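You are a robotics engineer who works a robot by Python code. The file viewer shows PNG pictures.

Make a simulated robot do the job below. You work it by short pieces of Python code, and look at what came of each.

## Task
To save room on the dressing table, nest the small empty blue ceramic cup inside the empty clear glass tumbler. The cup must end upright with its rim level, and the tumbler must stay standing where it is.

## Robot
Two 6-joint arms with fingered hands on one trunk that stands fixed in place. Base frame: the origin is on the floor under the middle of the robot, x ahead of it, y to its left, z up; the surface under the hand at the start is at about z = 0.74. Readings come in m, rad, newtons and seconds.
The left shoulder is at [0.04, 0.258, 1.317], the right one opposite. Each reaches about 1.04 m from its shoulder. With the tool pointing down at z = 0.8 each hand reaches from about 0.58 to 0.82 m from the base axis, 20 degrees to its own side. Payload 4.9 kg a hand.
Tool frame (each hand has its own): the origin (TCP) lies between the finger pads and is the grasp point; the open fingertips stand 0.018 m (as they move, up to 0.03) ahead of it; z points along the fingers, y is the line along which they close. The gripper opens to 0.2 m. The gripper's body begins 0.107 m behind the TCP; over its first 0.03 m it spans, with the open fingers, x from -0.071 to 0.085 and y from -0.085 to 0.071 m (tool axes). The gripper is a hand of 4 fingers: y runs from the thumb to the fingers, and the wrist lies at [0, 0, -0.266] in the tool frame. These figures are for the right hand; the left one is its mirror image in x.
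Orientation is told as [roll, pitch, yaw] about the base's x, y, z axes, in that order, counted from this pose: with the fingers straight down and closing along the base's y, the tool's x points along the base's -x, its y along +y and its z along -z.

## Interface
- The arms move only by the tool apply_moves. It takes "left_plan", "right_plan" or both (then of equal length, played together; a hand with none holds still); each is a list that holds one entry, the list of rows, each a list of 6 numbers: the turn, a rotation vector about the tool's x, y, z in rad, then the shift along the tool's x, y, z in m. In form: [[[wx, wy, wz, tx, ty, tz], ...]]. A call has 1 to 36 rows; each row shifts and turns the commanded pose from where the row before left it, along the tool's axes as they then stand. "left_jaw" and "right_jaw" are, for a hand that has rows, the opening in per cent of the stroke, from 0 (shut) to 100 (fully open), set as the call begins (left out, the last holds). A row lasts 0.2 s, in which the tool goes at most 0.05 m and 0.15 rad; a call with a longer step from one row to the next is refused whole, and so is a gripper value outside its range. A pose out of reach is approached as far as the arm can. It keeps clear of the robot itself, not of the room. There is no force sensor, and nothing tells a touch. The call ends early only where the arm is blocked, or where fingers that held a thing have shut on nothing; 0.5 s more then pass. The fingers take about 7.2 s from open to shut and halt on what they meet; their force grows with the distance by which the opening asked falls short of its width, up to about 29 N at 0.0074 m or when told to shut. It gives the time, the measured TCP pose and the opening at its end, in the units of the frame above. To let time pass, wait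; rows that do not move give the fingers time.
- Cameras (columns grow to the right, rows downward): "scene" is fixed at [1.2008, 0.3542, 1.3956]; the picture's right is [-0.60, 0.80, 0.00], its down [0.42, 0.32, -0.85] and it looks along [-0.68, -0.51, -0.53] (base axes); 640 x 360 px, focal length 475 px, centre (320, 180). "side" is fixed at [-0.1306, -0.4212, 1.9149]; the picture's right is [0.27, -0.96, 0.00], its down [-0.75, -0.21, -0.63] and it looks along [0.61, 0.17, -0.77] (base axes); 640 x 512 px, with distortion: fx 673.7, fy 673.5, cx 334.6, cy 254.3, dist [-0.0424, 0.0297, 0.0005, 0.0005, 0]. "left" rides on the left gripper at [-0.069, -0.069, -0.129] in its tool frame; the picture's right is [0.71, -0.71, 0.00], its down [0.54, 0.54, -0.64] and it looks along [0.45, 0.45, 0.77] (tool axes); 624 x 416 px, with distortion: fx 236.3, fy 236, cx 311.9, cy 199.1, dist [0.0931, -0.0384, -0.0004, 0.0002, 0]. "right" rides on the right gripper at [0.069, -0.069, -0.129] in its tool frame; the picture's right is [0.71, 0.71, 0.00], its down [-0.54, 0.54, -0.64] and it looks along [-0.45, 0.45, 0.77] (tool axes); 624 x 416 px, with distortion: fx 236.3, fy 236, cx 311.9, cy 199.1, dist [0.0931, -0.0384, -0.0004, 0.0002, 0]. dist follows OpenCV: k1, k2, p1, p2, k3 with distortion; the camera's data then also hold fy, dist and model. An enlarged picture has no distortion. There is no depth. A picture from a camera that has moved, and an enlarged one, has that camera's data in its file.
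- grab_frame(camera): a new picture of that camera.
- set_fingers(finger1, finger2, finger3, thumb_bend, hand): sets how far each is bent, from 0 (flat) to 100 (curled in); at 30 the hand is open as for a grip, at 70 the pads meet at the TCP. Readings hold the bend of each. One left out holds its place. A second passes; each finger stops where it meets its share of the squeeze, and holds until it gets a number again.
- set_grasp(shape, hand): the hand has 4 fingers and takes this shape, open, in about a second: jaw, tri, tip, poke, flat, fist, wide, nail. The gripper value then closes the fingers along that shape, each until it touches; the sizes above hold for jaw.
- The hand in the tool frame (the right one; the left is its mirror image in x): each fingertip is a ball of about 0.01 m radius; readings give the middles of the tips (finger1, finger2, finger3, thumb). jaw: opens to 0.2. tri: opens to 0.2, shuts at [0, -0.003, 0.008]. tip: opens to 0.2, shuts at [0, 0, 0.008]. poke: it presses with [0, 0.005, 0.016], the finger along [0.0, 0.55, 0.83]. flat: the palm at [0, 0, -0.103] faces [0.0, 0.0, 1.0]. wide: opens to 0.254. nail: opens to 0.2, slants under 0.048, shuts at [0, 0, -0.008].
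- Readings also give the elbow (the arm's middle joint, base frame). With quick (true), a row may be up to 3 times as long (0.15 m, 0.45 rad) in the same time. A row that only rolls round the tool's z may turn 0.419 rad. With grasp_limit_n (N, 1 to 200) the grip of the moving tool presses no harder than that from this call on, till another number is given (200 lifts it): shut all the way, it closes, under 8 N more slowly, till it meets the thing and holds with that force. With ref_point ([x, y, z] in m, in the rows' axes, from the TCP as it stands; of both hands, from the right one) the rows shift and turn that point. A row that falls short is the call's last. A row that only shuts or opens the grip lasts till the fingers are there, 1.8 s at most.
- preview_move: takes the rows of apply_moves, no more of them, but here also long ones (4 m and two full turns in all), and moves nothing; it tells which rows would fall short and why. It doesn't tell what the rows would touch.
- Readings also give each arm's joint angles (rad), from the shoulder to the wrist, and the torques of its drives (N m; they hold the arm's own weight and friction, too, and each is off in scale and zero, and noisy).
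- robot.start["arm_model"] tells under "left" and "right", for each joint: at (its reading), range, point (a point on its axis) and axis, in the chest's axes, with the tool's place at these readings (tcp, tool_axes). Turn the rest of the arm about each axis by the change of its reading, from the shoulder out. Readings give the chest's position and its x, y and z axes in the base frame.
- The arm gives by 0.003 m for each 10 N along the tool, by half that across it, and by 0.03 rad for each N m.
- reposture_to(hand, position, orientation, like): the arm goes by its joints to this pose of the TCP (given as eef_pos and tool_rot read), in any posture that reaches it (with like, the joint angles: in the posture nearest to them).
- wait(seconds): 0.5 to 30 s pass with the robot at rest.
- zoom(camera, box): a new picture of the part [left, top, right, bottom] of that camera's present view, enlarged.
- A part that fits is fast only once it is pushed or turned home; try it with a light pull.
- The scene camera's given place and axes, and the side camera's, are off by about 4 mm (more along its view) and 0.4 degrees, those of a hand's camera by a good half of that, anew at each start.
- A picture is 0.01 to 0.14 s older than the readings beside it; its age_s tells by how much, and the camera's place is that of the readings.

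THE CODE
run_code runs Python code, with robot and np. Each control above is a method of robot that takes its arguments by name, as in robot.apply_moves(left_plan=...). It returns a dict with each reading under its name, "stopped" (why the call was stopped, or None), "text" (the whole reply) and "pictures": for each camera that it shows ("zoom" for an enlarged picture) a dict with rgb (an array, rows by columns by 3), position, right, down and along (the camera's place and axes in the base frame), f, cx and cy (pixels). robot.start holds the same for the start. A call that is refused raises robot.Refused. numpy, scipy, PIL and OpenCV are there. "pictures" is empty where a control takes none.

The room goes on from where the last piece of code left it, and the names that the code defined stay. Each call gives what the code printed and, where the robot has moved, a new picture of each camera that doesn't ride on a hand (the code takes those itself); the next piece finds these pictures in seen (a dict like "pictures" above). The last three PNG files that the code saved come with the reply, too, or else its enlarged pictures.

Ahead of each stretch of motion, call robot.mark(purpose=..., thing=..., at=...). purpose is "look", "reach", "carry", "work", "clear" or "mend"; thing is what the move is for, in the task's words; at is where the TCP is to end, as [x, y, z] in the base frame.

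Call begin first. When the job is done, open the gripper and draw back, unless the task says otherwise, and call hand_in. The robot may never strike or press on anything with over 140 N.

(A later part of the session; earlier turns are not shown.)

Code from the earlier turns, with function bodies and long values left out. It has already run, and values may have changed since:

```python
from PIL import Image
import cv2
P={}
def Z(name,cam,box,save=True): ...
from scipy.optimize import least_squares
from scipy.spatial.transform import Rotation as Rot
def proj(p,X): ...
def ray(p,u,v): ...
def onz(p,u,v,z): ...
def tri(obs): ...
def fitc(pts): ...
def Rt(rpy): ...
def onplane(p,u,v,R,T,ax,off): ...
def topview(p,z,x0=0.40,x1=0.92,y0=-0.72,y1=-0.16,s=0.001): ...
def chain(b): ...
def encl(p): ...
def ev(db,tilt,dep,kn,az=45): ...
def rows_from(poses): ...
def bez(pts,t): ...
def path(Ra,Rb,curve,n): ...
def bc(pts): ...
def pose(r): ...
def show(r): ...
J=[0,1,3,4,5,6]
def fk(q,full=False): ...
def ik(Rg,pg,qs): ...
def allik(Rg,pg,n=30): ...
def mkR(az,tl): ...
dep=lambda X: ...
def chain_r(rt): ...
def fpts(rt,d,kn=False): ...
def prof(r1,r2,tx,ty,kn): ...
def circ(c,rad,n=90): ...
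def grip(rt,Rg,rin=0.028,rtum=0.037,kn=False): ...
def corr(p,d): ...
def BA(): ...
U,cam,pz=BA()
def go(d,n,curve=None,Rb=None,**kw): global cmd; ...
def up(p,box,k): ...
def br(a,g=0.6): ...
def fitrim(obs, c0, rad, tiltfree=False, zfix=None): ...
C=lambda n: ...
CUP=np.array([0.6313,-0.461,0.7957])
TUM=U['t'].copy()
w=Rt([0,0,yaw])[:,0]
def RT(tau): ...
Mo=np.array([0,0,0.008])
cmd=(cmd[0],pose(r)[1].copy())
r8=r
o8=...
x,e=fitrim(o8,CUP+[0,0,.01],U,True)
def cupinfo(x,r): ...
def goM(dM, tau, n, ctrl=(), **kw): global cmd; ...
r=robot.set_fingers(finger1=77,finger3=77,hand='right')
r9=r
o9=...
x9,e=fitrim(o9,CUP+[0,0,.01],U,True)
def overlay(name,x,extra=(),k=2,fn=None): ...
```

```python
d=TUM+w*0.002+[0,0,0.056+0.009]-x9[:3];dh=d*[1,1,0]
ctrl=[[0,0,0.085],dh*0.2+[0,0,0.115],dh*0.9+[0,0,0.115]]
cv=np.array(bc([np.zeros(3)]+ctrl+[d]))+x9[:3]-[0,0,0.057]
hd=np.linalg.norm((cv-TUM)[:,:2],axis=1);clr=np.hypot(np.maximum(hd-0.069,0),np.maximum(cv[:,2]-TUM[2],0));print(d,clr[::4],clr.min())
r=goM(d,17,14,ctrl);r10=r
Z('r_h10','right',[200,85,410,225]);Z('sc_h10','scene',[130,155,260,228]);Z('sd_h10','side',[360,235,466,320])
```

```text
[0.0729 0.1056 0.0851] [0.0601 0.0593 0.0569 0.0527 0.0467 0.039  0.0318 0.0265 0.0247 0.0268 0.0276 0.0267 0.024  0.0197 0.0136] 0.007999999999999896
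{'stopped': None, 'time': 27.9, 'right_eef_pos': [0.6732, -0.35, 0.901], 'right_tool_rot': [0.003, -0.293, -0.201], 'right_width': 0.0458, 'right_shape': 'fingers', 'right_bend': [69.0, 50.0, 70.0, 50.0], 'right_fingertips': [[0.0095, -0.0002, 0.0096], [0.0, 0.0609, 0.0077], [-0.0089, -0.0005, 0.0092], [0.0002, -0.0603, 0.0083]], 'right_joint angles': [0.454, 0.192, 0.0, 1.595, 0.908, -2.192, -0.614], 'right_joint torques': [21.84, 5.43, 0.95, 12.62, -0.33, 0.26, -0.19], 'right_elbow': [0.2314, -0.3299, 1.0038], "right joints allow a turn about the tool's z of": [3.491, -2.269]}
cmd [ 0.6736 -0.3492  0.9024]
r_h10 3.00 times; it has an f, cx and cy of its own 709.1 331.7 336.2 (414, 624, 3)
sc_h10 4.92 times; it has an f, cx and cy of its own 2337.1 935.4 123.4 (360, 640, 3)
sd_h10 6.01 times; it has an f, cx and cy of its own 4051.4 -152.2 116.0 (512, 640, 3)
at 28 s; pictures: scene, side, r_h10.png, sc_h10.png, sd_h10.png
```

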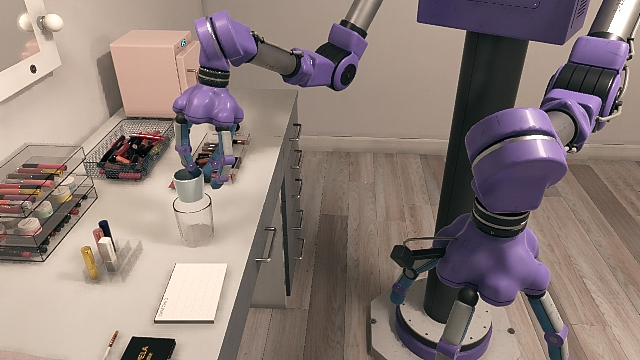

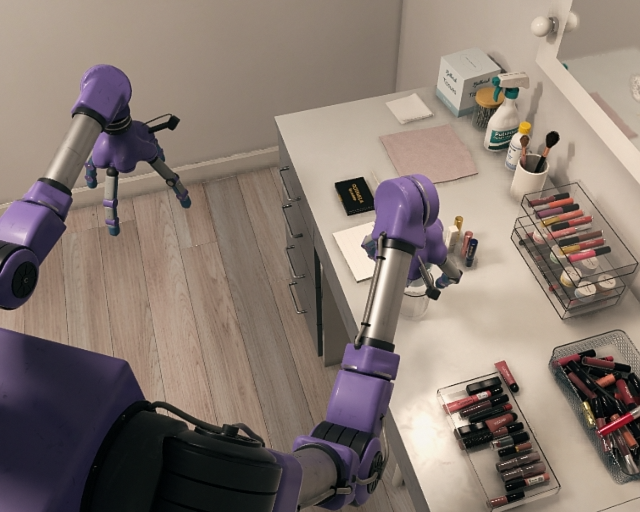

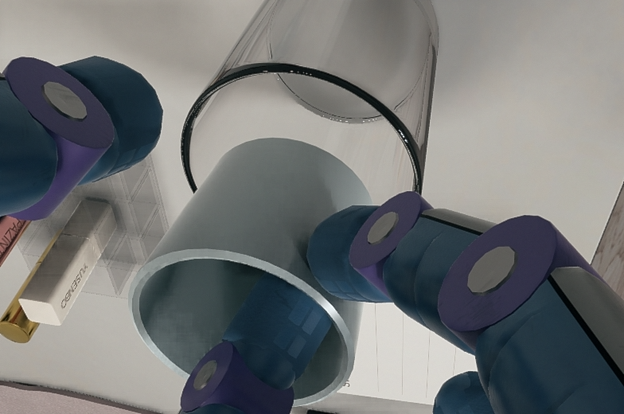

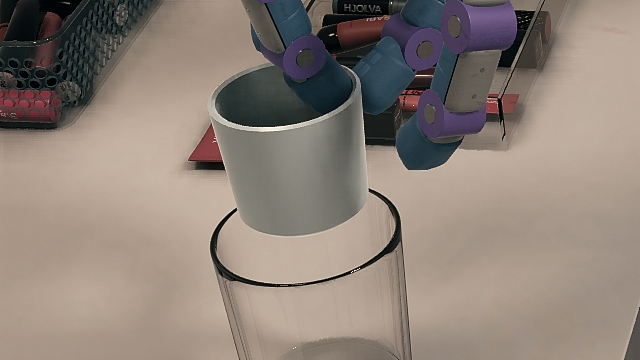

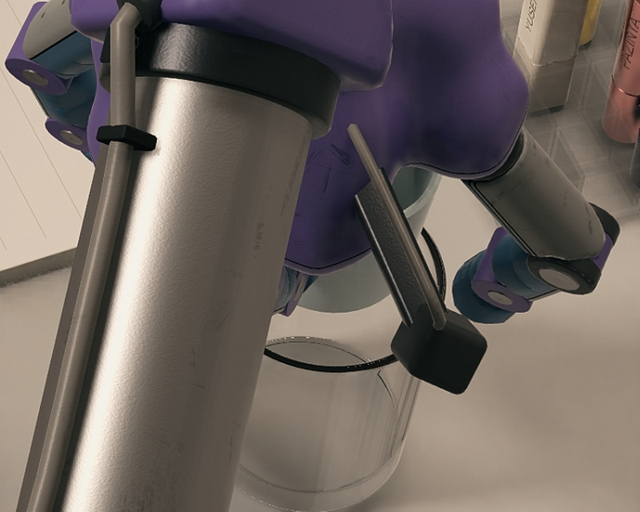

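```python
tt=np.cross([0,0,1],w)
def joint(obs,r,c0):
    def rres(p,c,n,rad,pts):
        out=[]
        for a,b in pts:
            d=ray(p,a,b);X=p['position']+d*((c-p['position'])@n)/(d@n);out.append(np.linalg.norm(X-c)-rad)
        return out
    def f(x):
        n=np.array([x[3],x[4],1.]);n/=np.linalg.norm(n);t=TUM+[x[8],x[9],0];res=[]
        for nm,k,pts in obs:
            p=C(nm)
            if nm[0]=='r':p['position']=p['position']+x[5:8]
            res+=rres(p,x[:3],n,U[k]+x[10],pts) if k[0]=='c' else rres(p,t,np.array([0,0,1.]),U[k]+x[10],pts)
        return np.r_[res,0.15*x[5:8],0.05*x[8:10],x[10]]
    s=least_squares(f,np.r_[c0,np.zeros(8)],x_scale=1e-3);x=s.x;t=TUM+[x[8],x[9],0]
    print('rms',np.sqrt(np.mean(s.fun**2)),'hand off',x[5:8],'tumbler moved',x[8:10],'dr',x[10])
    rr=dict(r);rr['right_eef_pos']=np.array(r['right_eef_pos'])+x[5:8];n=cupinfo(x[:5],rr);Rk,Tk=pose(rr)
    A=np.c_[w,tt,[0,0,1]];ft=np.array(r['right_fingertips'])
    print('rel. tumbler rim (w,t,z): cup rim',(x[:3]-t)@A,'bottom',(x[:3]-.056*n-t)@A,'outer tip',(Tk+Rk@ft[0]-t)@A,'inner tip',(Tk+Rk@ft[2]-t)@A)
    return x
o10=[('r_h10','co',[(128,296),(141,267),(165,253),(198,248),(250,255),(296,274),(332,304),(350,335),(354.5,358),(344,384),(303,404),(165,361),(139,330)]),
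('r_h10','to',[(181,148),(191,106),(222,76),(275,62.5),(330,73),(378,101),(408,135),(421,175),(192,191)]),
('sc_h10','co',[(208,106),(219,86),(250,68),(353,70),(361,85),(349,106),(315,124),(262,131.5),(221,123)]),
('sc_h10','to',[(210,246),(220,222),(236,207),(371,188),(393,203),(402,228),(388,253),(345,277),(285,287),(240,281),(218,268)])]
x10=joint(o10,r10,TUM+[0,0,.065])
overlay('r_h10',x10,[circ(TUM,U['to'],48)]);overlay('sc_h10',x10,[circ(TUM,U['to'],48)])
```

```text
rms 0.00023481703932987915 hand off [0.0008 0.0004 0.0016] tumbler moved [-0.0005  0.0004] dr -3.819095690990565e-05
tilt outward 0.31607933618574474 sideways 2.2714172543427096 pinch depth 0.005081856014830746 radial 0.026576408185468397 lowest 0.8431924829274955 rim-M (w,t,z) -0.02654068547590231 0.000828908810336952 0.005199582411066994
rel. tumbler rim (w,t,z): cup rim [0.0016 0.0011 0.0676] bottom [ 0.0013 -0.0011  0.0117] outer tip [0.0368 0.0005 0.0582] inner tip [0.0193 0.0008 0.0639]
at 28 s; pictures: r_h10_o.png, sc_h10_o.png
```

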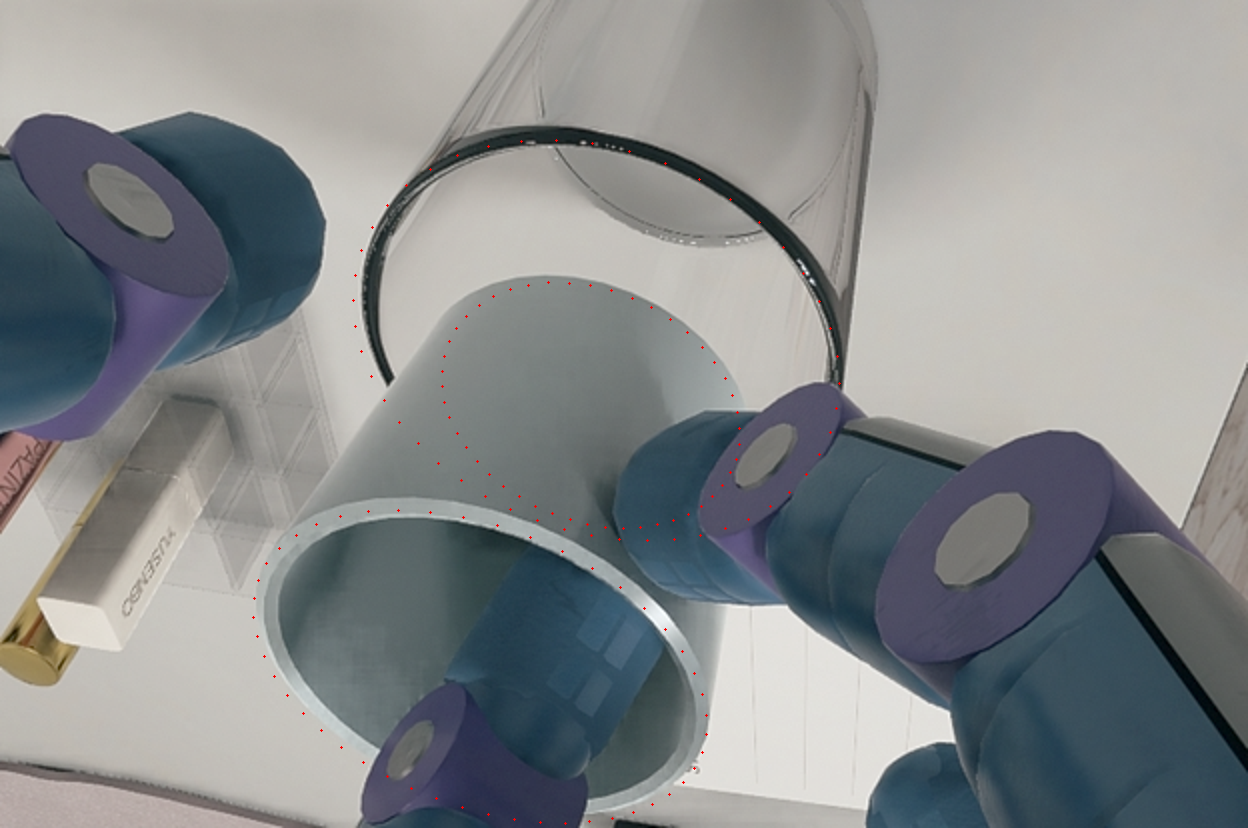

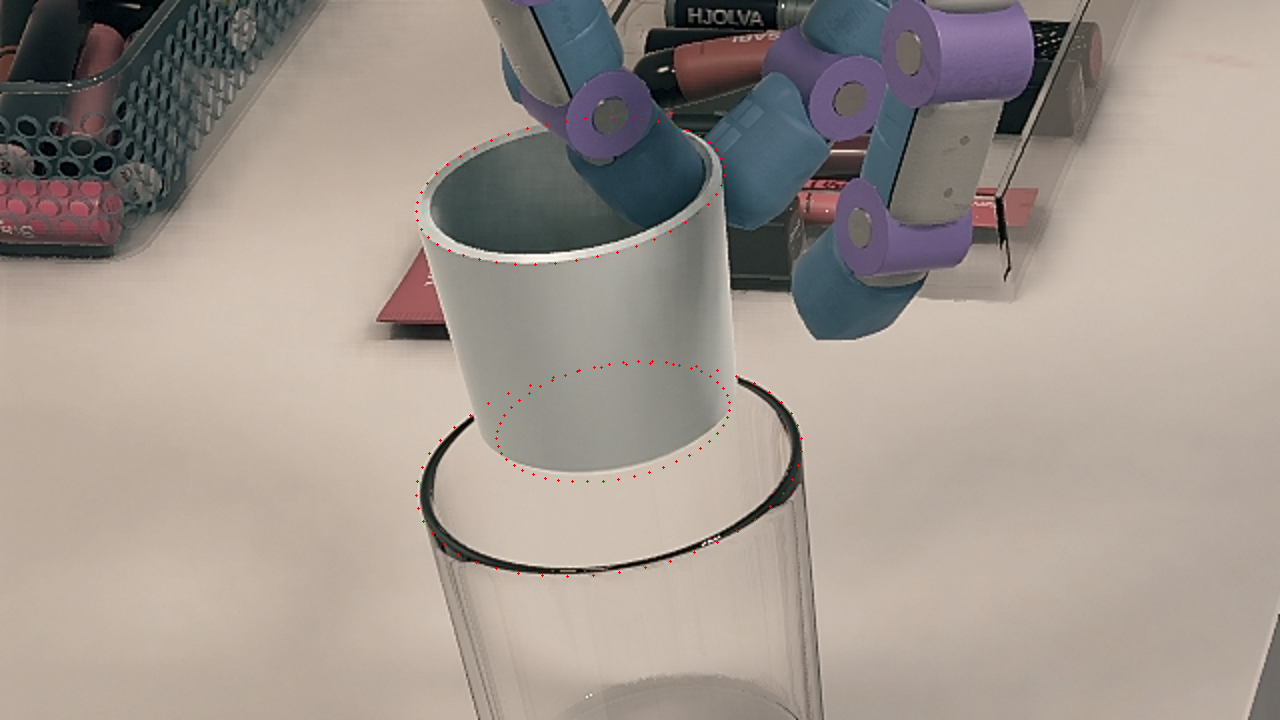

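```python
r=goM(w*0.006-tt*0.0005+[0,0,-0.048],17,7,[[0,0,-0.03]]);r11=r
Z('r_h11','right',[205,100,385,230]);Z('sc_h11','scene',[142,170,248,230]);Z('sc_t11','scene',[142,190,248,250])
```

```text
{'stopped': None, 'time': 29.6, 'right_eef_pos': [0.6684, -0.3478, 0.8529], 'right_tool_rot': [0.003, -0.293, -0.199], 'right_width': 0.0458, 'right_shape': 'fingers', 'right_bend': [69.0, 50.0, 70.0, 50.0], 'right_fingertips': [[0.0095, -0.0002, 0.0096], [0.0, 0.0609, 0.0077], [-0.0089, -0.0005, 0.0092], [0.0002, -0.0603, 0.0083]], 'right_joint angles': [0.393, 0.183, 0.0, 1.553, 0.808, -2.037, -0.705], 'right_joint torques': [21.2, 5.12, 1.31, 12.67, -0.28, 0.28, -0.18], 'right_elbow': [0.2128, -0.325, 0.9874], "right joints allow a turn about the tool's z of": [3.665, -2.269]}
cmd [ 0.6678 -0.3475  0.8544]
r_h11 3.22 times; it has an f, cx and cy of its own 760.5 364.3 314.4 (414, 624, 3)
sc_h11 6.00 times; it has an f, cx and cy of its own 2848.4 1070.0 60.0 (360, 640, 3)
sc_t11 6.00 times; it has an f, cx and cy of its own 2848.4 1070.0 -60.0 (360, 640, 3)
at 30 s; pictures: scene, side, r_h11.png, sc_h11.png, sc_t11.png
```

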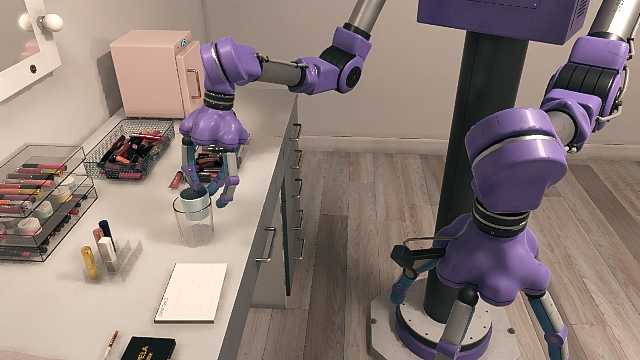

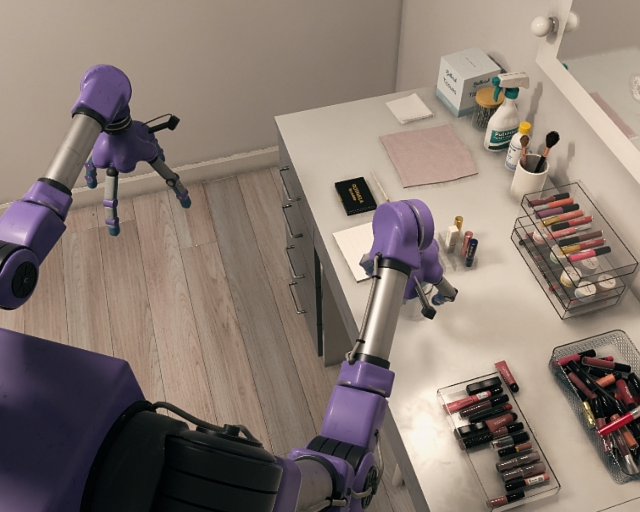

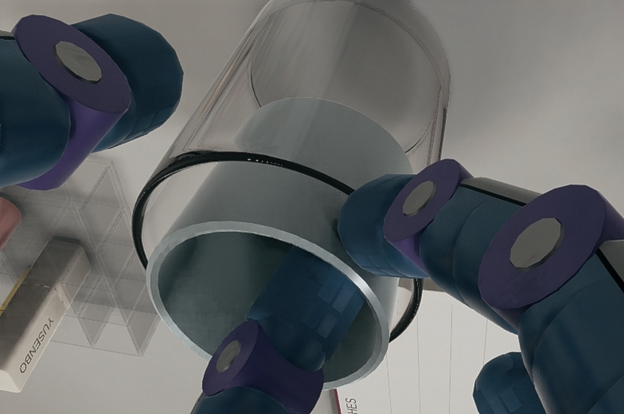

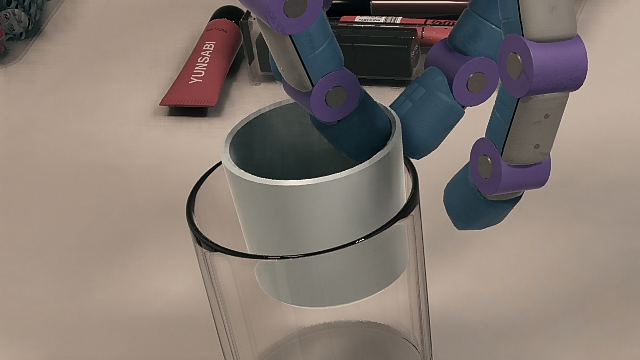

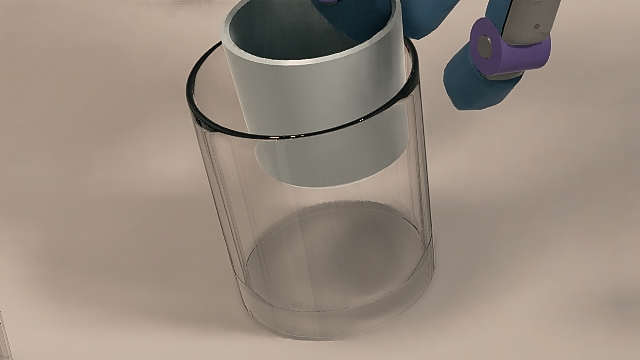

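```python
Z('r_z11','right',[255,140,359,209],save=False)
Image.fromarray(br(up(P['r_z11'],(0,0,624,414),2),0.7)).save('a.png')
Image.fromarray(br(up(P['sc_h11'],(170,60,490,320),3),0.8)).save('b.png')
o11=[('r_h11','co',[(146,271),(160,240),(186,225),(221,220),(277,227),(326,248),(365,280),(384,313),(389,338),(377,366),(334,387),(186,341),(158,308)]),
('r_h11','to',[(132,224),(143,186),(172,160),(215,150),(270,156),(320,172),(354,190),(422,290),(414,320),(392,341),(143,266)]),
('sc_h11','co',[(222.5,152),(234,127),(270,105),(392,110),(402,130),(388,156),(345,178),(285,186),(238,174)]),
('sc_h11','to',[(186,212),(197,184),(220,161),(411,159),(420,186),(403,217),(350,246),(280,259.5),(225,254),(195,238)])]
x11=joint(o11,r11,TUM+[0,0,.02])
```

```text
r_z11 6.02 times; it has an f, cx and cy of its own 1423.7 341.1 354.2 (414, 624, 3)
rms 0.0003683622658405875 hand off [0.0017 0.0012 0.0008] tumbler moved [-0.0003  0.0006] dr -0.00019516799061991354
tilt outward 0.5796334376129066 sideways 1.8470974632703725 pinch depth 0.005500936112150027 radial 0.025720320769473556 lowest 0.7948151100550017 rim-M (w,t,z) -0.02550407708310749 0.0030422029087429194 0.005664119719384186
rel. tumbler rim (w,t,z): cup rim [0.0073 0.0013 0.0191] bottom [ 0.0067 -0.0005 -0.0369] outer tip [ 0.0414 -0.0015  0.0092] inner tip [ 0.0239 -0.0012  0.0149]
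at 30 s; pictures: a.png, b.png
```

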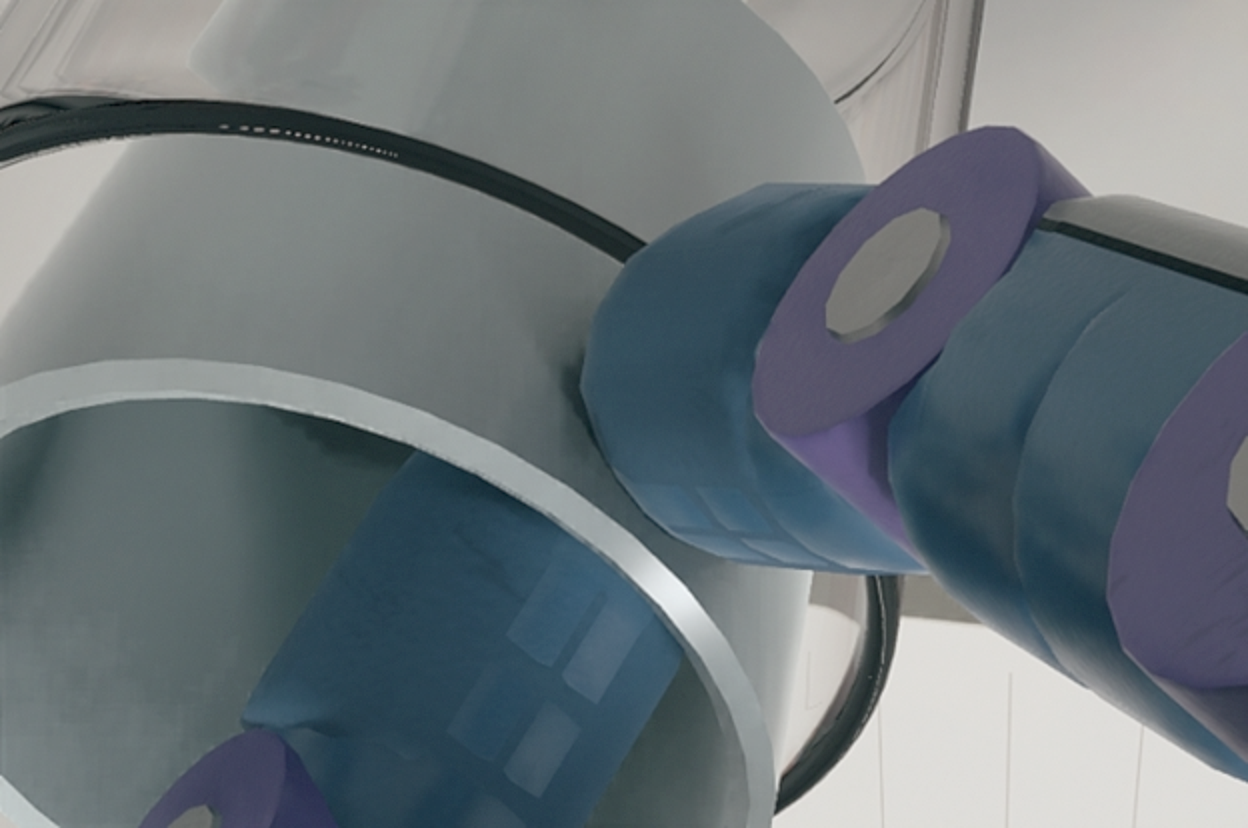

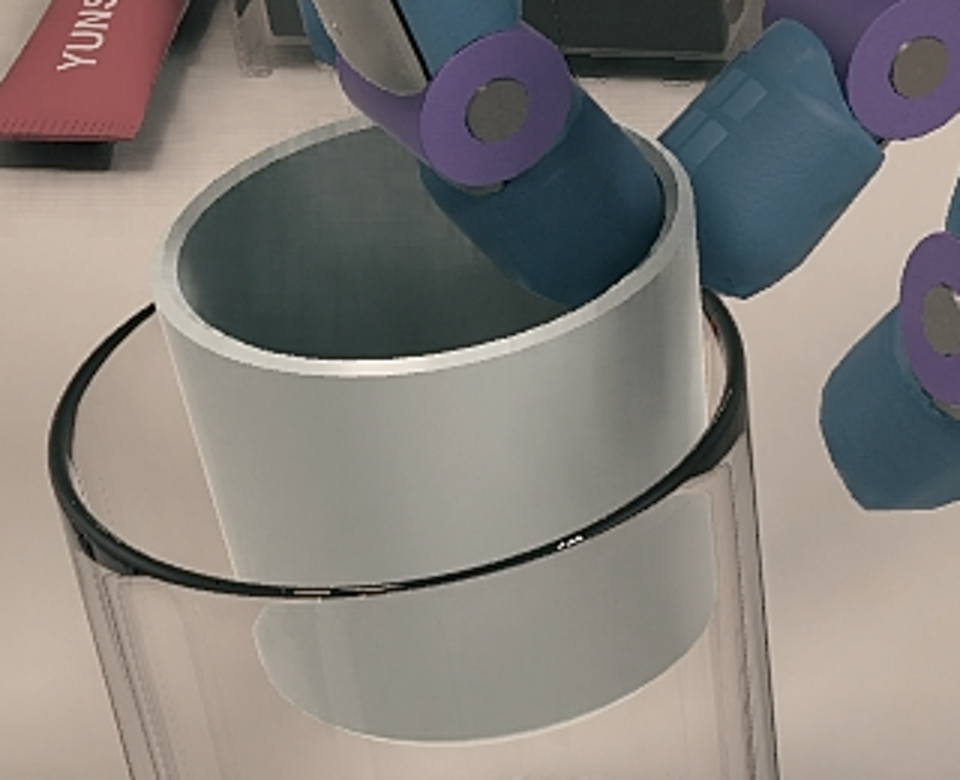

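```python
r=goM(w*0.003+[0,0,-0.012],17,6,[w*0.003+[0,0,-0.001]]);r12=r
Z('r_h12','right',[205,100,385,230]);Z('sc_h12','scene',[142,170,248,230]);Z('sc_t12','scene',[142,190,248,250])
```

```text
{'stopped': None, 'time': 31.3, 'right_eef_pos': [0.6668, -0.3469, 0.8469], 'right_tool_rot': [0.001, -0.299, -0.2], 'right_width': 0.0447, 'right_shape': 'fingers', 'right_bend': [71.0, 50.0, 70.0, 50.0], 'right_fingertips': [[0.0086, 0.0006, 0.0084], [0.0, 0.0609, 0.0077], [-0.0101, -0.0002, 0.0086], [0.0002, -0.0603, 0.0083]], 'right_joint angles': [0.379, 0.182, 0.0, 1.557, 0.794, -2.016, -0.716], 'right_joint torques': [15.46, 3.84, 0.9, 8.58, -0.07, -0.06, -0.08], 'right_elbow': [0.2025, -0.3271, 0.9877], "right joints allow a turn about the tool's z of": [3.665, -2.269]}
cmd [ 0.6649 -0.347   0.8424]
r_h12 3.22 times; it has an f, cx and cy of its own 760.5 364.3 314.4 (414, 624, 3)
sc_h12 6.00 times; it has an f, cx and cy of its own 2848.4 1070.0 60.0 (360, 640, 3)
sc_t12 6.00 times; it has an f, cx and cy of its own 2848.4 1070.0 -60.0 (360, 640, 3)
at 31 s; pictures: scene, side, r_h12.png, sc_h12.png, sc_t12.png
```

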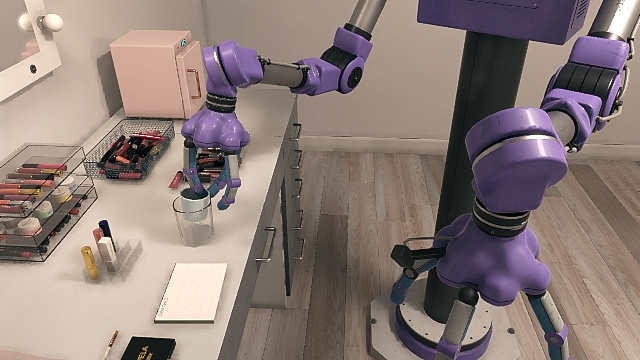

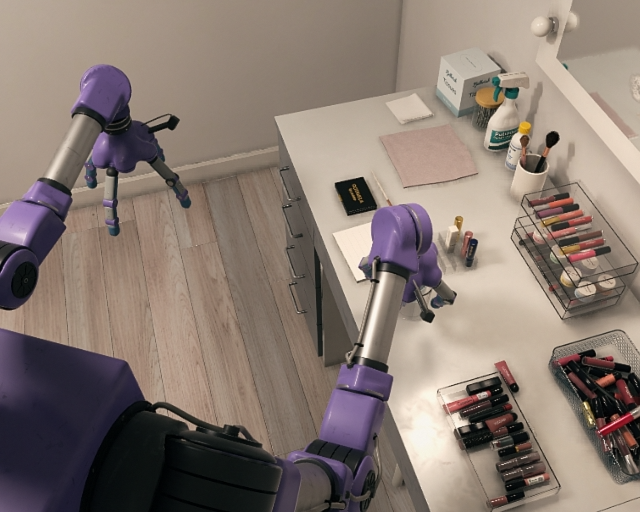

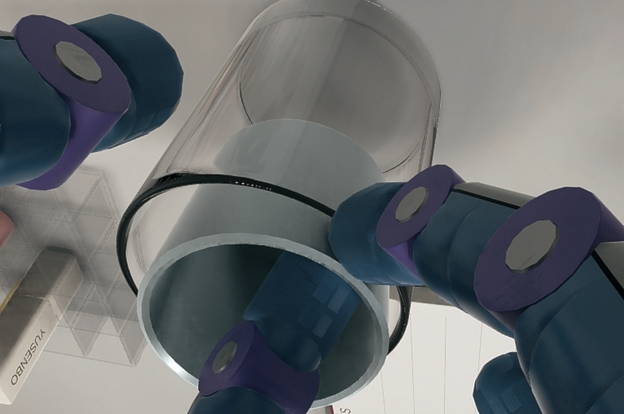

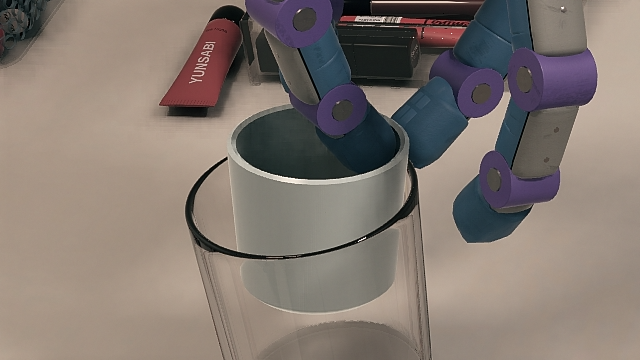

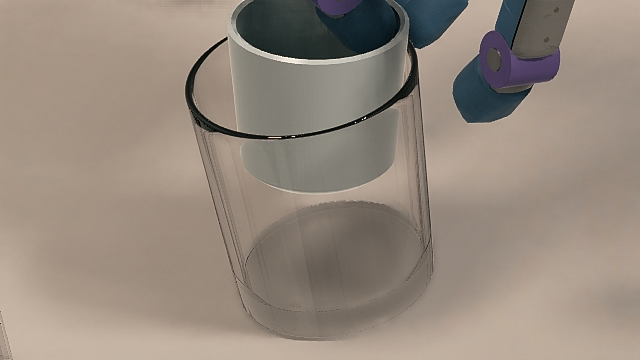

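```python
Z('r_z12','right',[255,140,359,209],save=False)
Image.fromarray(br(up(P['r_z12'],(0,0,624,414),2),0.7)).save('a.png')
Image.fromarray(br(np.hstack([up(P['sc_h11'],(360,70,500,230),4),up(P['sc_h12'],(360,70,500,230),4)]),0.8)).save('b.png')
o12=[('r_h12','co',[(136,303),(148,267),(185,241),(238,232.5),(295,241),(340,263),(372,295),(386,338),(376,373),(340,397),(314,406),(196,386),(152,348)]),
('r_h12','to',[(116,246),(127,207),(160,181),(200,173),(255,177),(300,193),(333,211),(412,305),(406,330),(388,354),(135,296)]),
('sc_h12','co',[(228,145),(241,123),(290,102),(399,124),(409,143),(398,164),(365,179),(320,185),(270,179),(238,163)]),
('sc_h12','to',[(184.5,212),(196,184),(226,157),(411,160),(418.5,186),(402,217),(349,246),(279,259.5),(224,254),(194,238)])]
x12=joint(o12,r12,TUM+[0,0,.02])
def force(ra,rb):
    q=np.array(ra['right_joint angles']);Jm=np.array([(fk(q+1e-5*np.eye(7)[i])[1]-fk(q)[1])/1e-5 for i in J])
    dt=(np.array(ra['right_joint torques'])-np.array(rb['right_joint torques']))[J]
    return -np.linalg.lstsq(Jm,dt,rcond=None)[0]@np.c_[w,tt,[0,0,1]]
print('force on hand (w,t,z)',force(r12,r11))
```

```text
r_z12 6.02 times; it has an f, cx and cy of its own 1423.7 341.1 354.2 (414, 624, 3)
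rms 0.00039051094531697905 hand off [ 0.0032 -0.0002 -0.    ] tumbler moved [-0.      0.0003] dr -0.00023896260619372638
tilt outward 9.036833014145998 sideways -0.5320632612050253 pinch depth 0.0068991683043710065 radial 0.02514726196001645 lowest 0.7906095101812226 rim-M (w,t,z) -0.02368944977262831 0.0016749857875133624 0.010769758560872034
rel. tumbler rim (w,t,z): cup rim [0.0093 0.0003 0.0175] bottom [ 0.0005  0.0008 -0.0378] outer tip [ 0.0411 -0.002   0.0038] inner tip [ 0.0232 -0.0012  0.0091]
force on hand (w,t,z) [-0.2585  0.6781  9.0908]
at 31 s; pictures: a.png, b.png
```

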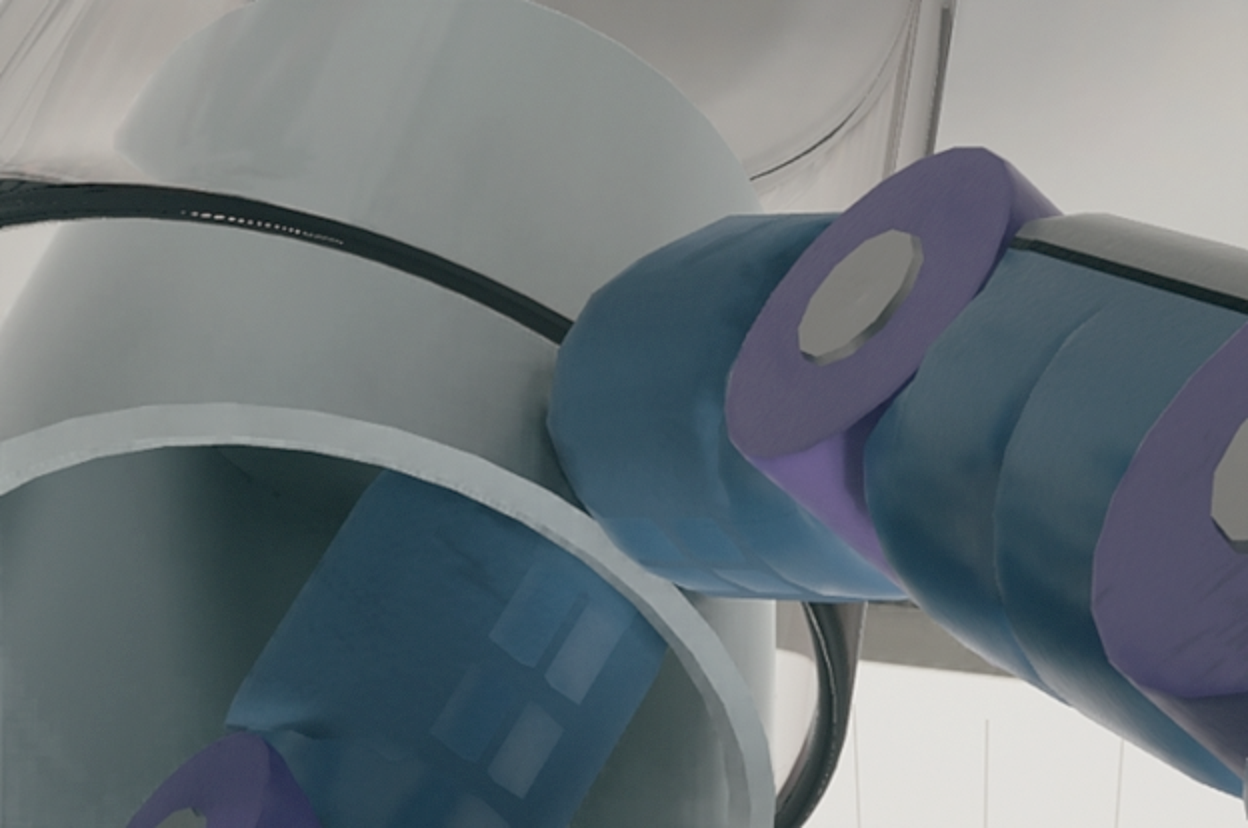

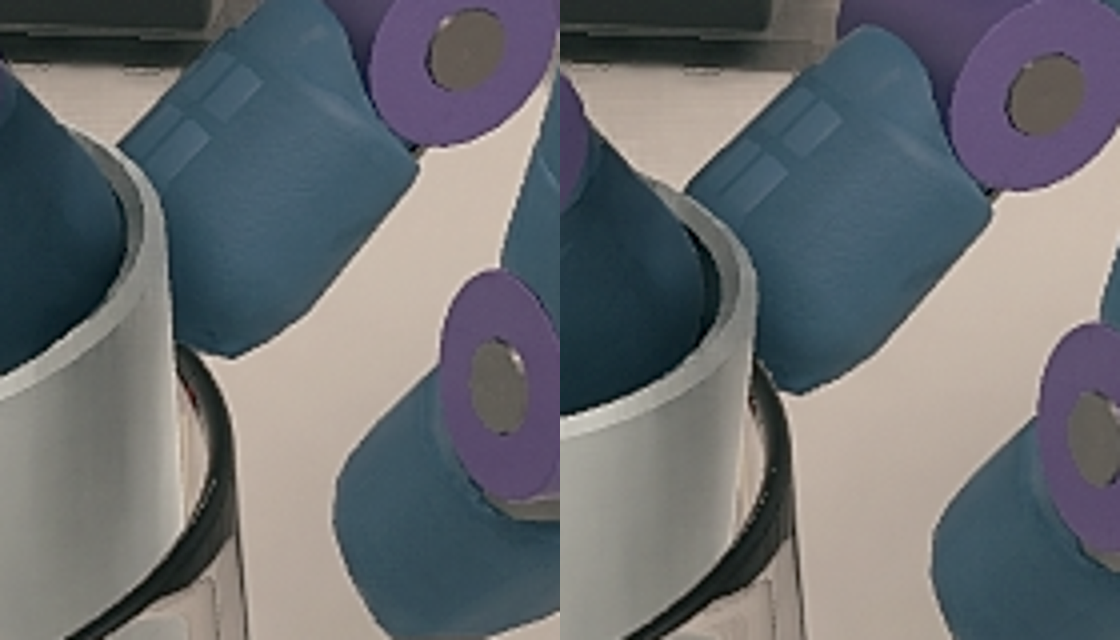

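```python
A=np.c_[w,tt,[0,0,1]]
def wt(n,u,v,off=0): return onplane(C(n),u,v,A,TUM,1,off)
print('cam',(C('sc_h12')['position']-TUM)@A)
for n,pts in (('sc_h11',[(477,82),(336.5,97.5)]),('sc_h12',[(481.5,93.5),(342,110.5)])):
    for uv in pts: print(n,uv,wt(n,*uv,-0.0103-0.001))
print('f3 pip',wt('sc_h12',305,19,-0.0122),'nail',wt('sc_h12',420,168.5,-0.001))
for rr in(r11,r12):
    Rk,Tk=pose(rr)
    print([((Tk+Rk@np.array(v))-TUM)@A for v in([0.0303,0,-0.0113],[-0.0303,0,-0.0113],[-0.0512,0,-0.0471],[.01,0,.008],[-.01,0,.008])])
im=up(P['sc_h12'],(300,70,500,230),6);im=br(im,0.8).copy();p=C('sc_h12')
def dots(X,col):
    for a,b in proj(p,X): cv2.circle(im,(int((a-300)*6),int((b-70)*6)),2,col,-1)
th=np.linspace(0,2*np.pi,40)
dots(circ(TUM,0.04,120),(255,0,0));dots([TUM+w*0.04,TUM+w*0.0372],(0,255,0))
Bc=TUM+w*0.046+[0,0,0.006];rd=Bc-p['position'];rd/=np.linalg.norm(rd);e1=np.cross(rd,[0,0,1]);e1/=np.linalg.norm(e1);e2=np.cross(rd,e1)
dots(Bc+0.01*(np.outer(np.cos(th),e1)+np.outer(np.sin(th),e2)),(255,255,0));dots([Bc],(255,255,0))
Image.fromarray(im).save('a.png')
```

```text
cam [-0.3443 -0.7915  0.5623]
sc_h11 (477, 82) [ 0.0667 -0.0113  0.0234]
sc_h11 (336.5, 97.5) [ 0.0132 -0.0113  0.0395]
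sc_h12 (481.5, 93.5) [ 0.0679 -0.0113  0.0181]
sc_h12 (342, 110.5) [ 0.0145 -0.0113  0.0337]
f3 pip [ 0.0062 -0.0122  0.0739] nail [ 0.0452 -0.001  -0.0092]
[array([ 0.0691, -0.0006,  0.0224]), array([ 0.0111, -0.0007,  0.0399]), array([ 0.0015, -0.0006,  0.0802]), array([ 0.0441, -0.0007,  0.0098]), array([ 0.025 , -0.0007,  0.0156])]
[array([ 0.0709, -0.0012,  0.0162]), array([ 0.013 , -0.0012,  0.0341]), array([ 0.0036, -0.0012,  0.0744]), array([ 0.0458, -0.0012,  0.0038]), array([ 0.0267, -0.0012,  0.0097])]
at 31 s; pictures: a.png
```

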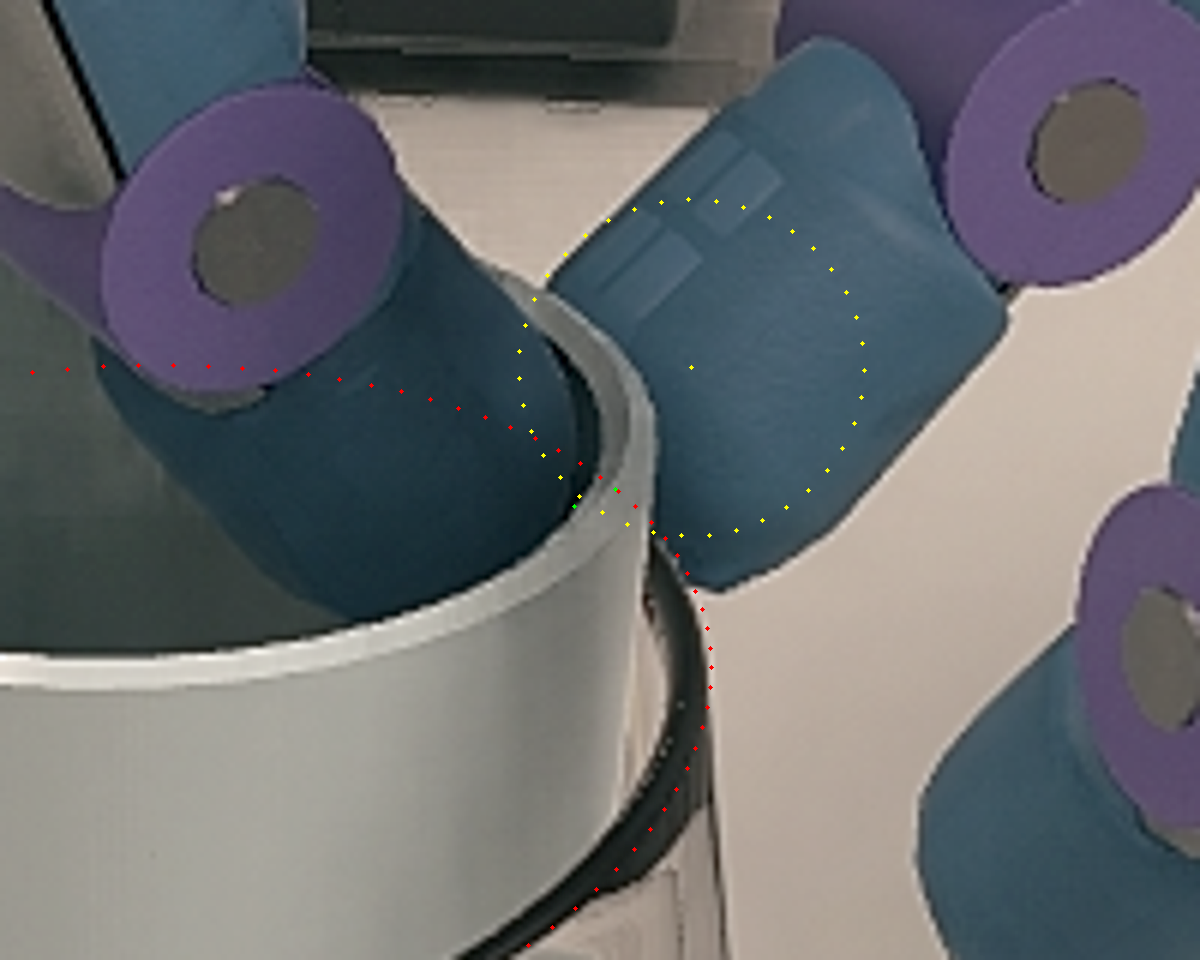

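```python
r=goM(w*0.0015+[0,0,-0.005],27,6);r13=r
print('force on hand (w,t,z)',force(r13,r11))
Z('r_h13','right',[205,100,385,230]);Z('sc_h13','scene',[142,170,248,230]);Z('sc_t13','scene',[142,190,248,250])
```

```text
{'stopped': None, 'time': 33.1, 'right_eef_pos': [0.6633, -0.3464, 0.8369], 'right_tool_rot': [-0.001, -0.472, -0.201], 'right_width': 0.0464, 'right_shape': 'fingers', 'right_bend': [67.0, 50.0, 70.0, 50.0], 'right_fingertips': [[0.0147, -0.0006, 0.0121], [0.0, 0.0609, 0.0077], [-0.0087, 0.0005, 0.0083], [0.0002, -0.0603, 0.0083]], 'right_joint angles': [0.241, 0.18, 0.0, 1.679, 0.628, -1.756, -0.819], 'right_joint torques': [16.44, 4.64, 0.88, 10.67, -0.21, 0.05, -0.06], 'right_elbow': [0.1606, -0.3259, 0.9688], "right joints allow a turn about the tool's z of": [3.84, -2.094]}
cmd [ 0.6621 -0.3464  0.8369]
force on hand (w,t,z) [-4.5971 -0.2759  3.538 ]
r_h13 3.22 times; it has an f, cx and cy of its own 760.5 364.3 314.4 (414, 624, 3)
sc_h13 6.00 times; it has an f, cx and cy of its own 2848.4 1070.0 60.0 (360, 640, 3)
sc_t13 6.00 times; it has an f, cx and cy of its own 2848.4 1070.0 -60.0 (360, 640, 3)
at 33 s; pictures: scene, side, r_h13.png, sc_h13.png, sc_t13.png
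```

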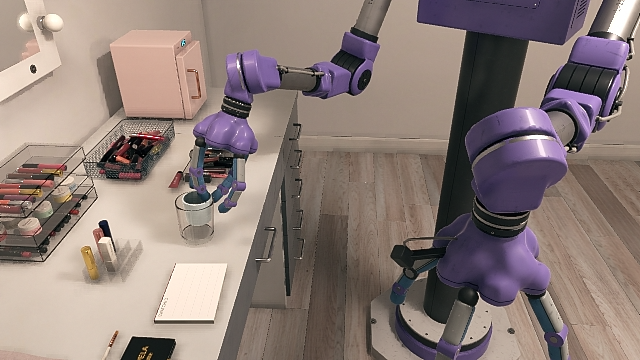

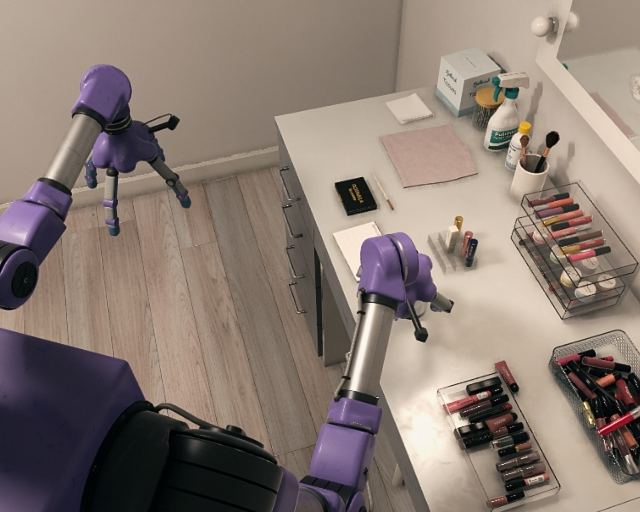

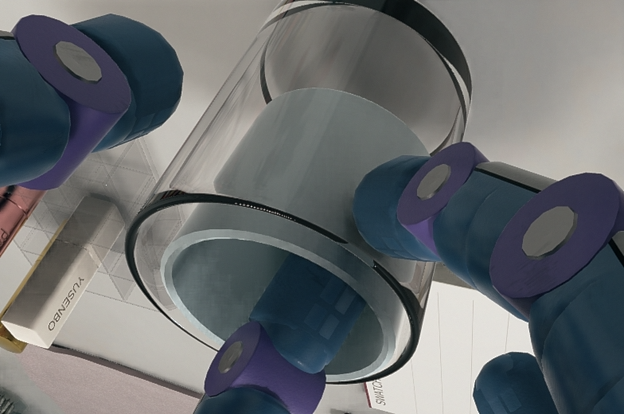

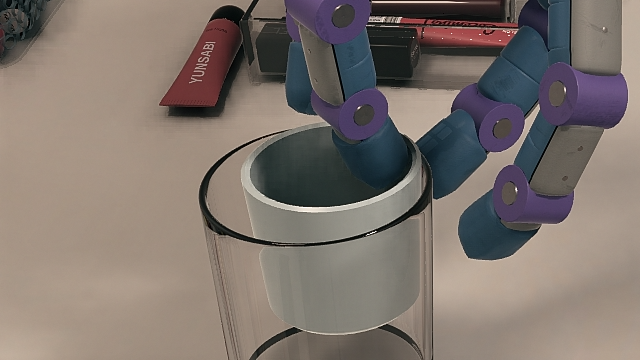

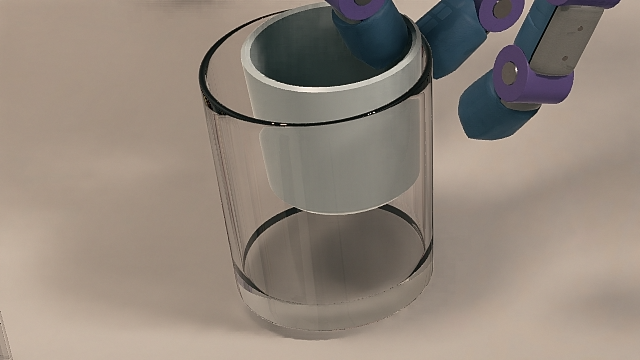

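```python
def joint2(obs,r,c0):
    def rres(p,c,n,rad,pts):
        out=[]
        for a,b in pts:
            d=ray(p,a,b);X=p['position']+d*((c-p['position'])@n)/(d@n);out.append(np.linalg.norm(X-c)-rad)
        return out
    nn=lambda a,b:np.array([a,b,1.])/np.linalg.norm([a,b,1.])
    def f(x):
        nt=nn(x[10],x[11]);t=TUM+[x[8],x[9],0.034*np.hypot(nt[0],nt[1]+1e-9)];res=[]
        for nm,k,pts in obs:
            p=C(nm)
            if nm[0]=='r':p['position']=p['position']+x[5:8]
            res+=rres(p,x[:3],nn(x[3],x[4]),U[k],pts) if k[0]=='c' else rres(p,t,nt,U[k],pts)
        return np.r_[res,0.1*x[5:8]]
    s=least_squares(f,np.r_[c0,np.zeros(7),-.01,0],x_scale=1e-3);x=s.x;n=nn(x[3],x[4]);nt=nn(x[10],x[11])
    print('rms',np.sqrt(np.mean(s.fun**2)),'hand off',x[5:8],'tumbler rim moved (w,t)',(np.r_[x[8:10],0]@A)[:2],'tilt',np.degrees(nt@A)[:2])
    Rk,Tk=pose(r);ft=np.array(r['right_fingertips'])
    print('cup rim',(x[:3]-TUM)@A,'tilt',np.degrees(n@A)[:2],'outer tip',(Tk+Rk@ft[0]-TUM)@A,'inner tip',(Tk+Rk@ft[2]-TUM)@A)
    return x
o13=[('r_h13','co',[(160,266),(173,240),(214,228),(265,235),(315,252),(362,282),(390,318),(397,343),(388,366),(205,340),(172,302)]),
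('r_h13','to',[(125,243),(140,208),(185,191),(250,198),(310,220),(375,262),(410,297),(420,327),(406,362),(370,380),(335,384),(215,349),(165,313),(137,279)]),
('sc_h13','co',[(241,175),(252,153),(285,133),(320,123),(418,155),(405,186),(365,205),(305,212),(260,202)]),
('sc_h13','to',[(198.5,196),(212,166),(250,141),(285,130),(424,157),(432,180),(415,210),(365,236),(295,246.5),(240,240),(208,222)])]
x13=joint2(o13,r13,TUM+[0,0,.005])
print('cup base height checks')
for n,pts in {'sd_cup':[(262,366),(300,377),(340,372)],'r_cup1':[(255,45),(303,30),(350,44)],'r_h2':[(280,14),(333,5),(385,16)],'sc_cup':[(300,287),(330,290),(365,282)]}.items():
    for z in(0.740,0.743):print(n,z,[round(float(np.linalg.norm((onz(C(n),u,v,z)-U['c'])[:2])),4) for u,v in pts])
for n,pts in {'sd_t':[(209,362),(240,402),(300,421),(360,412),(398,375)],'sc_t':[(245,312),(275,333),(325,340),(385,326),(430,285)]}.items():
    for z in (0.739,0.742): print(n,z,np.round(fitc(np.array([onz(C(n),u,v,z) for u,v in pts])),4))
```

```text
rms 0.0004950554224900272 hand off [0.0031 0.0004 0.0008] tumbler rim moved (w,t) [ 0.0052 -0.0008] tilt [3.3107 0.0666]
cup rim [ 0.0114 -0.0015  0.0071] tilt [4.6336 1.1322] outer tip [ 0.0497 -0.0004 -0.0131] inner tip [ 0.0306 -0.0015  0.0009]
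cup base height checks
sd_cup 0.74 [0.0251, 0.0247, 0.0253]
sd_cup 0.743 [0.0269, 0.0266, 0.0267]
r_cup1 0.74 [0.0255, 0.0262, 0.0259]
r_cup1 0.743 [0.0265, 0.0273, 0.0269]
r_h2 0.74 [0.0242, 0.0224, 0.0234]
r_h2 0.743 [0.0264, 0.0252, 0.0256]
sc_cup 0.74 [0.0224, 0.0218, 0.0216]
sc_cup 0.743 [0.0257, 0.0261, 0.0257]
sd_t 0.739 [ 0.7073 -0.3554  0.0357  0.0003]
sd_t 0.742 [ 0.7051 -0.3556  0.0356  0.0003]
sc_t 0.739 [ 0.7024 -0.3581  0.0347  0.0002]
sc_t 0.742 [ 0.7047 -0.3549  0.0346  0.0002]
at 33 s; pictures: none, as the robot has not moved
```

```python
Ra,pa=cmd;M0=pa+Ra@Mo;ps=[]
for t in np.linspace(0,1,11):
    a=0.5-0.5*np.cos(np.pi*min(1,t/0.7));b=0.5-0.5*np.cos(np.pi*t)
    Rr=RT(27-21*a);ps.append((Rr,M0+w*(-0.0052*a-0.0013*b)+[0,0,-0.027*b]+tt*0.0007*a-Rr@Mo))
r=robot.apply_moves(right_plan=[rows_from(ps)]);cmd=ps[-1];show(r);print(cmd[1]);r14=r
Z('r_h14','right',[205,110,385,240]);Z('sc_h14','scene',[142,170,248,230]);Z('sc_t14','scene',[142,190,248,250])
```

```text
{'stopped': None, 'time': 35.7, 'right_eef_pos': [0.6697, -0.3491, 0.8109], 'right_tool_rot': [0.002, -0.105, -0.201], 'right_width': 0.0459, 'right_shape': 'fingers', 'right_bend': [68.0, 50.0, 71.0, 50.0], 'right_fingertips': [[0.0129, -0.001, 0.0101], [0.0, 0.0609, 0.0077], [-0.0085, 0.0007, 0.007], [0.0002, -0.0603, 0.0083]], 'right_joint angles': [0.517, 0.168, 0.0, 1.288, 0.857, -2.108, -0.698], 'right_joint torques': [20.42, 3.59, 1.22, 9.7, -0.33, -0.26, -0.18], 'right_elbow': [0.2495, -0.3205, 1.0159], "right joints allow a turn about the tool's z of": [3.665, -2.269]}
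[ 0.6711 -0.3489  0.8107]
r_h14 3.21 times; it has an f, cx and cy of its own 758.4 364.3 282.6 (414, 624, 3)
sc_h14 6.00 times; it has an f, cx and cy of its own 2848.4 1070.0 60.0 (360, 640, 3)
sc_t14 6.00 times; it has an f, cx and cy of its own 2848.4 1070.0 -60.0 (360, 640, 3)
at 36 s; pictures: scene, side, r_h14.png, sc_h14.png, sc_t14.png
```

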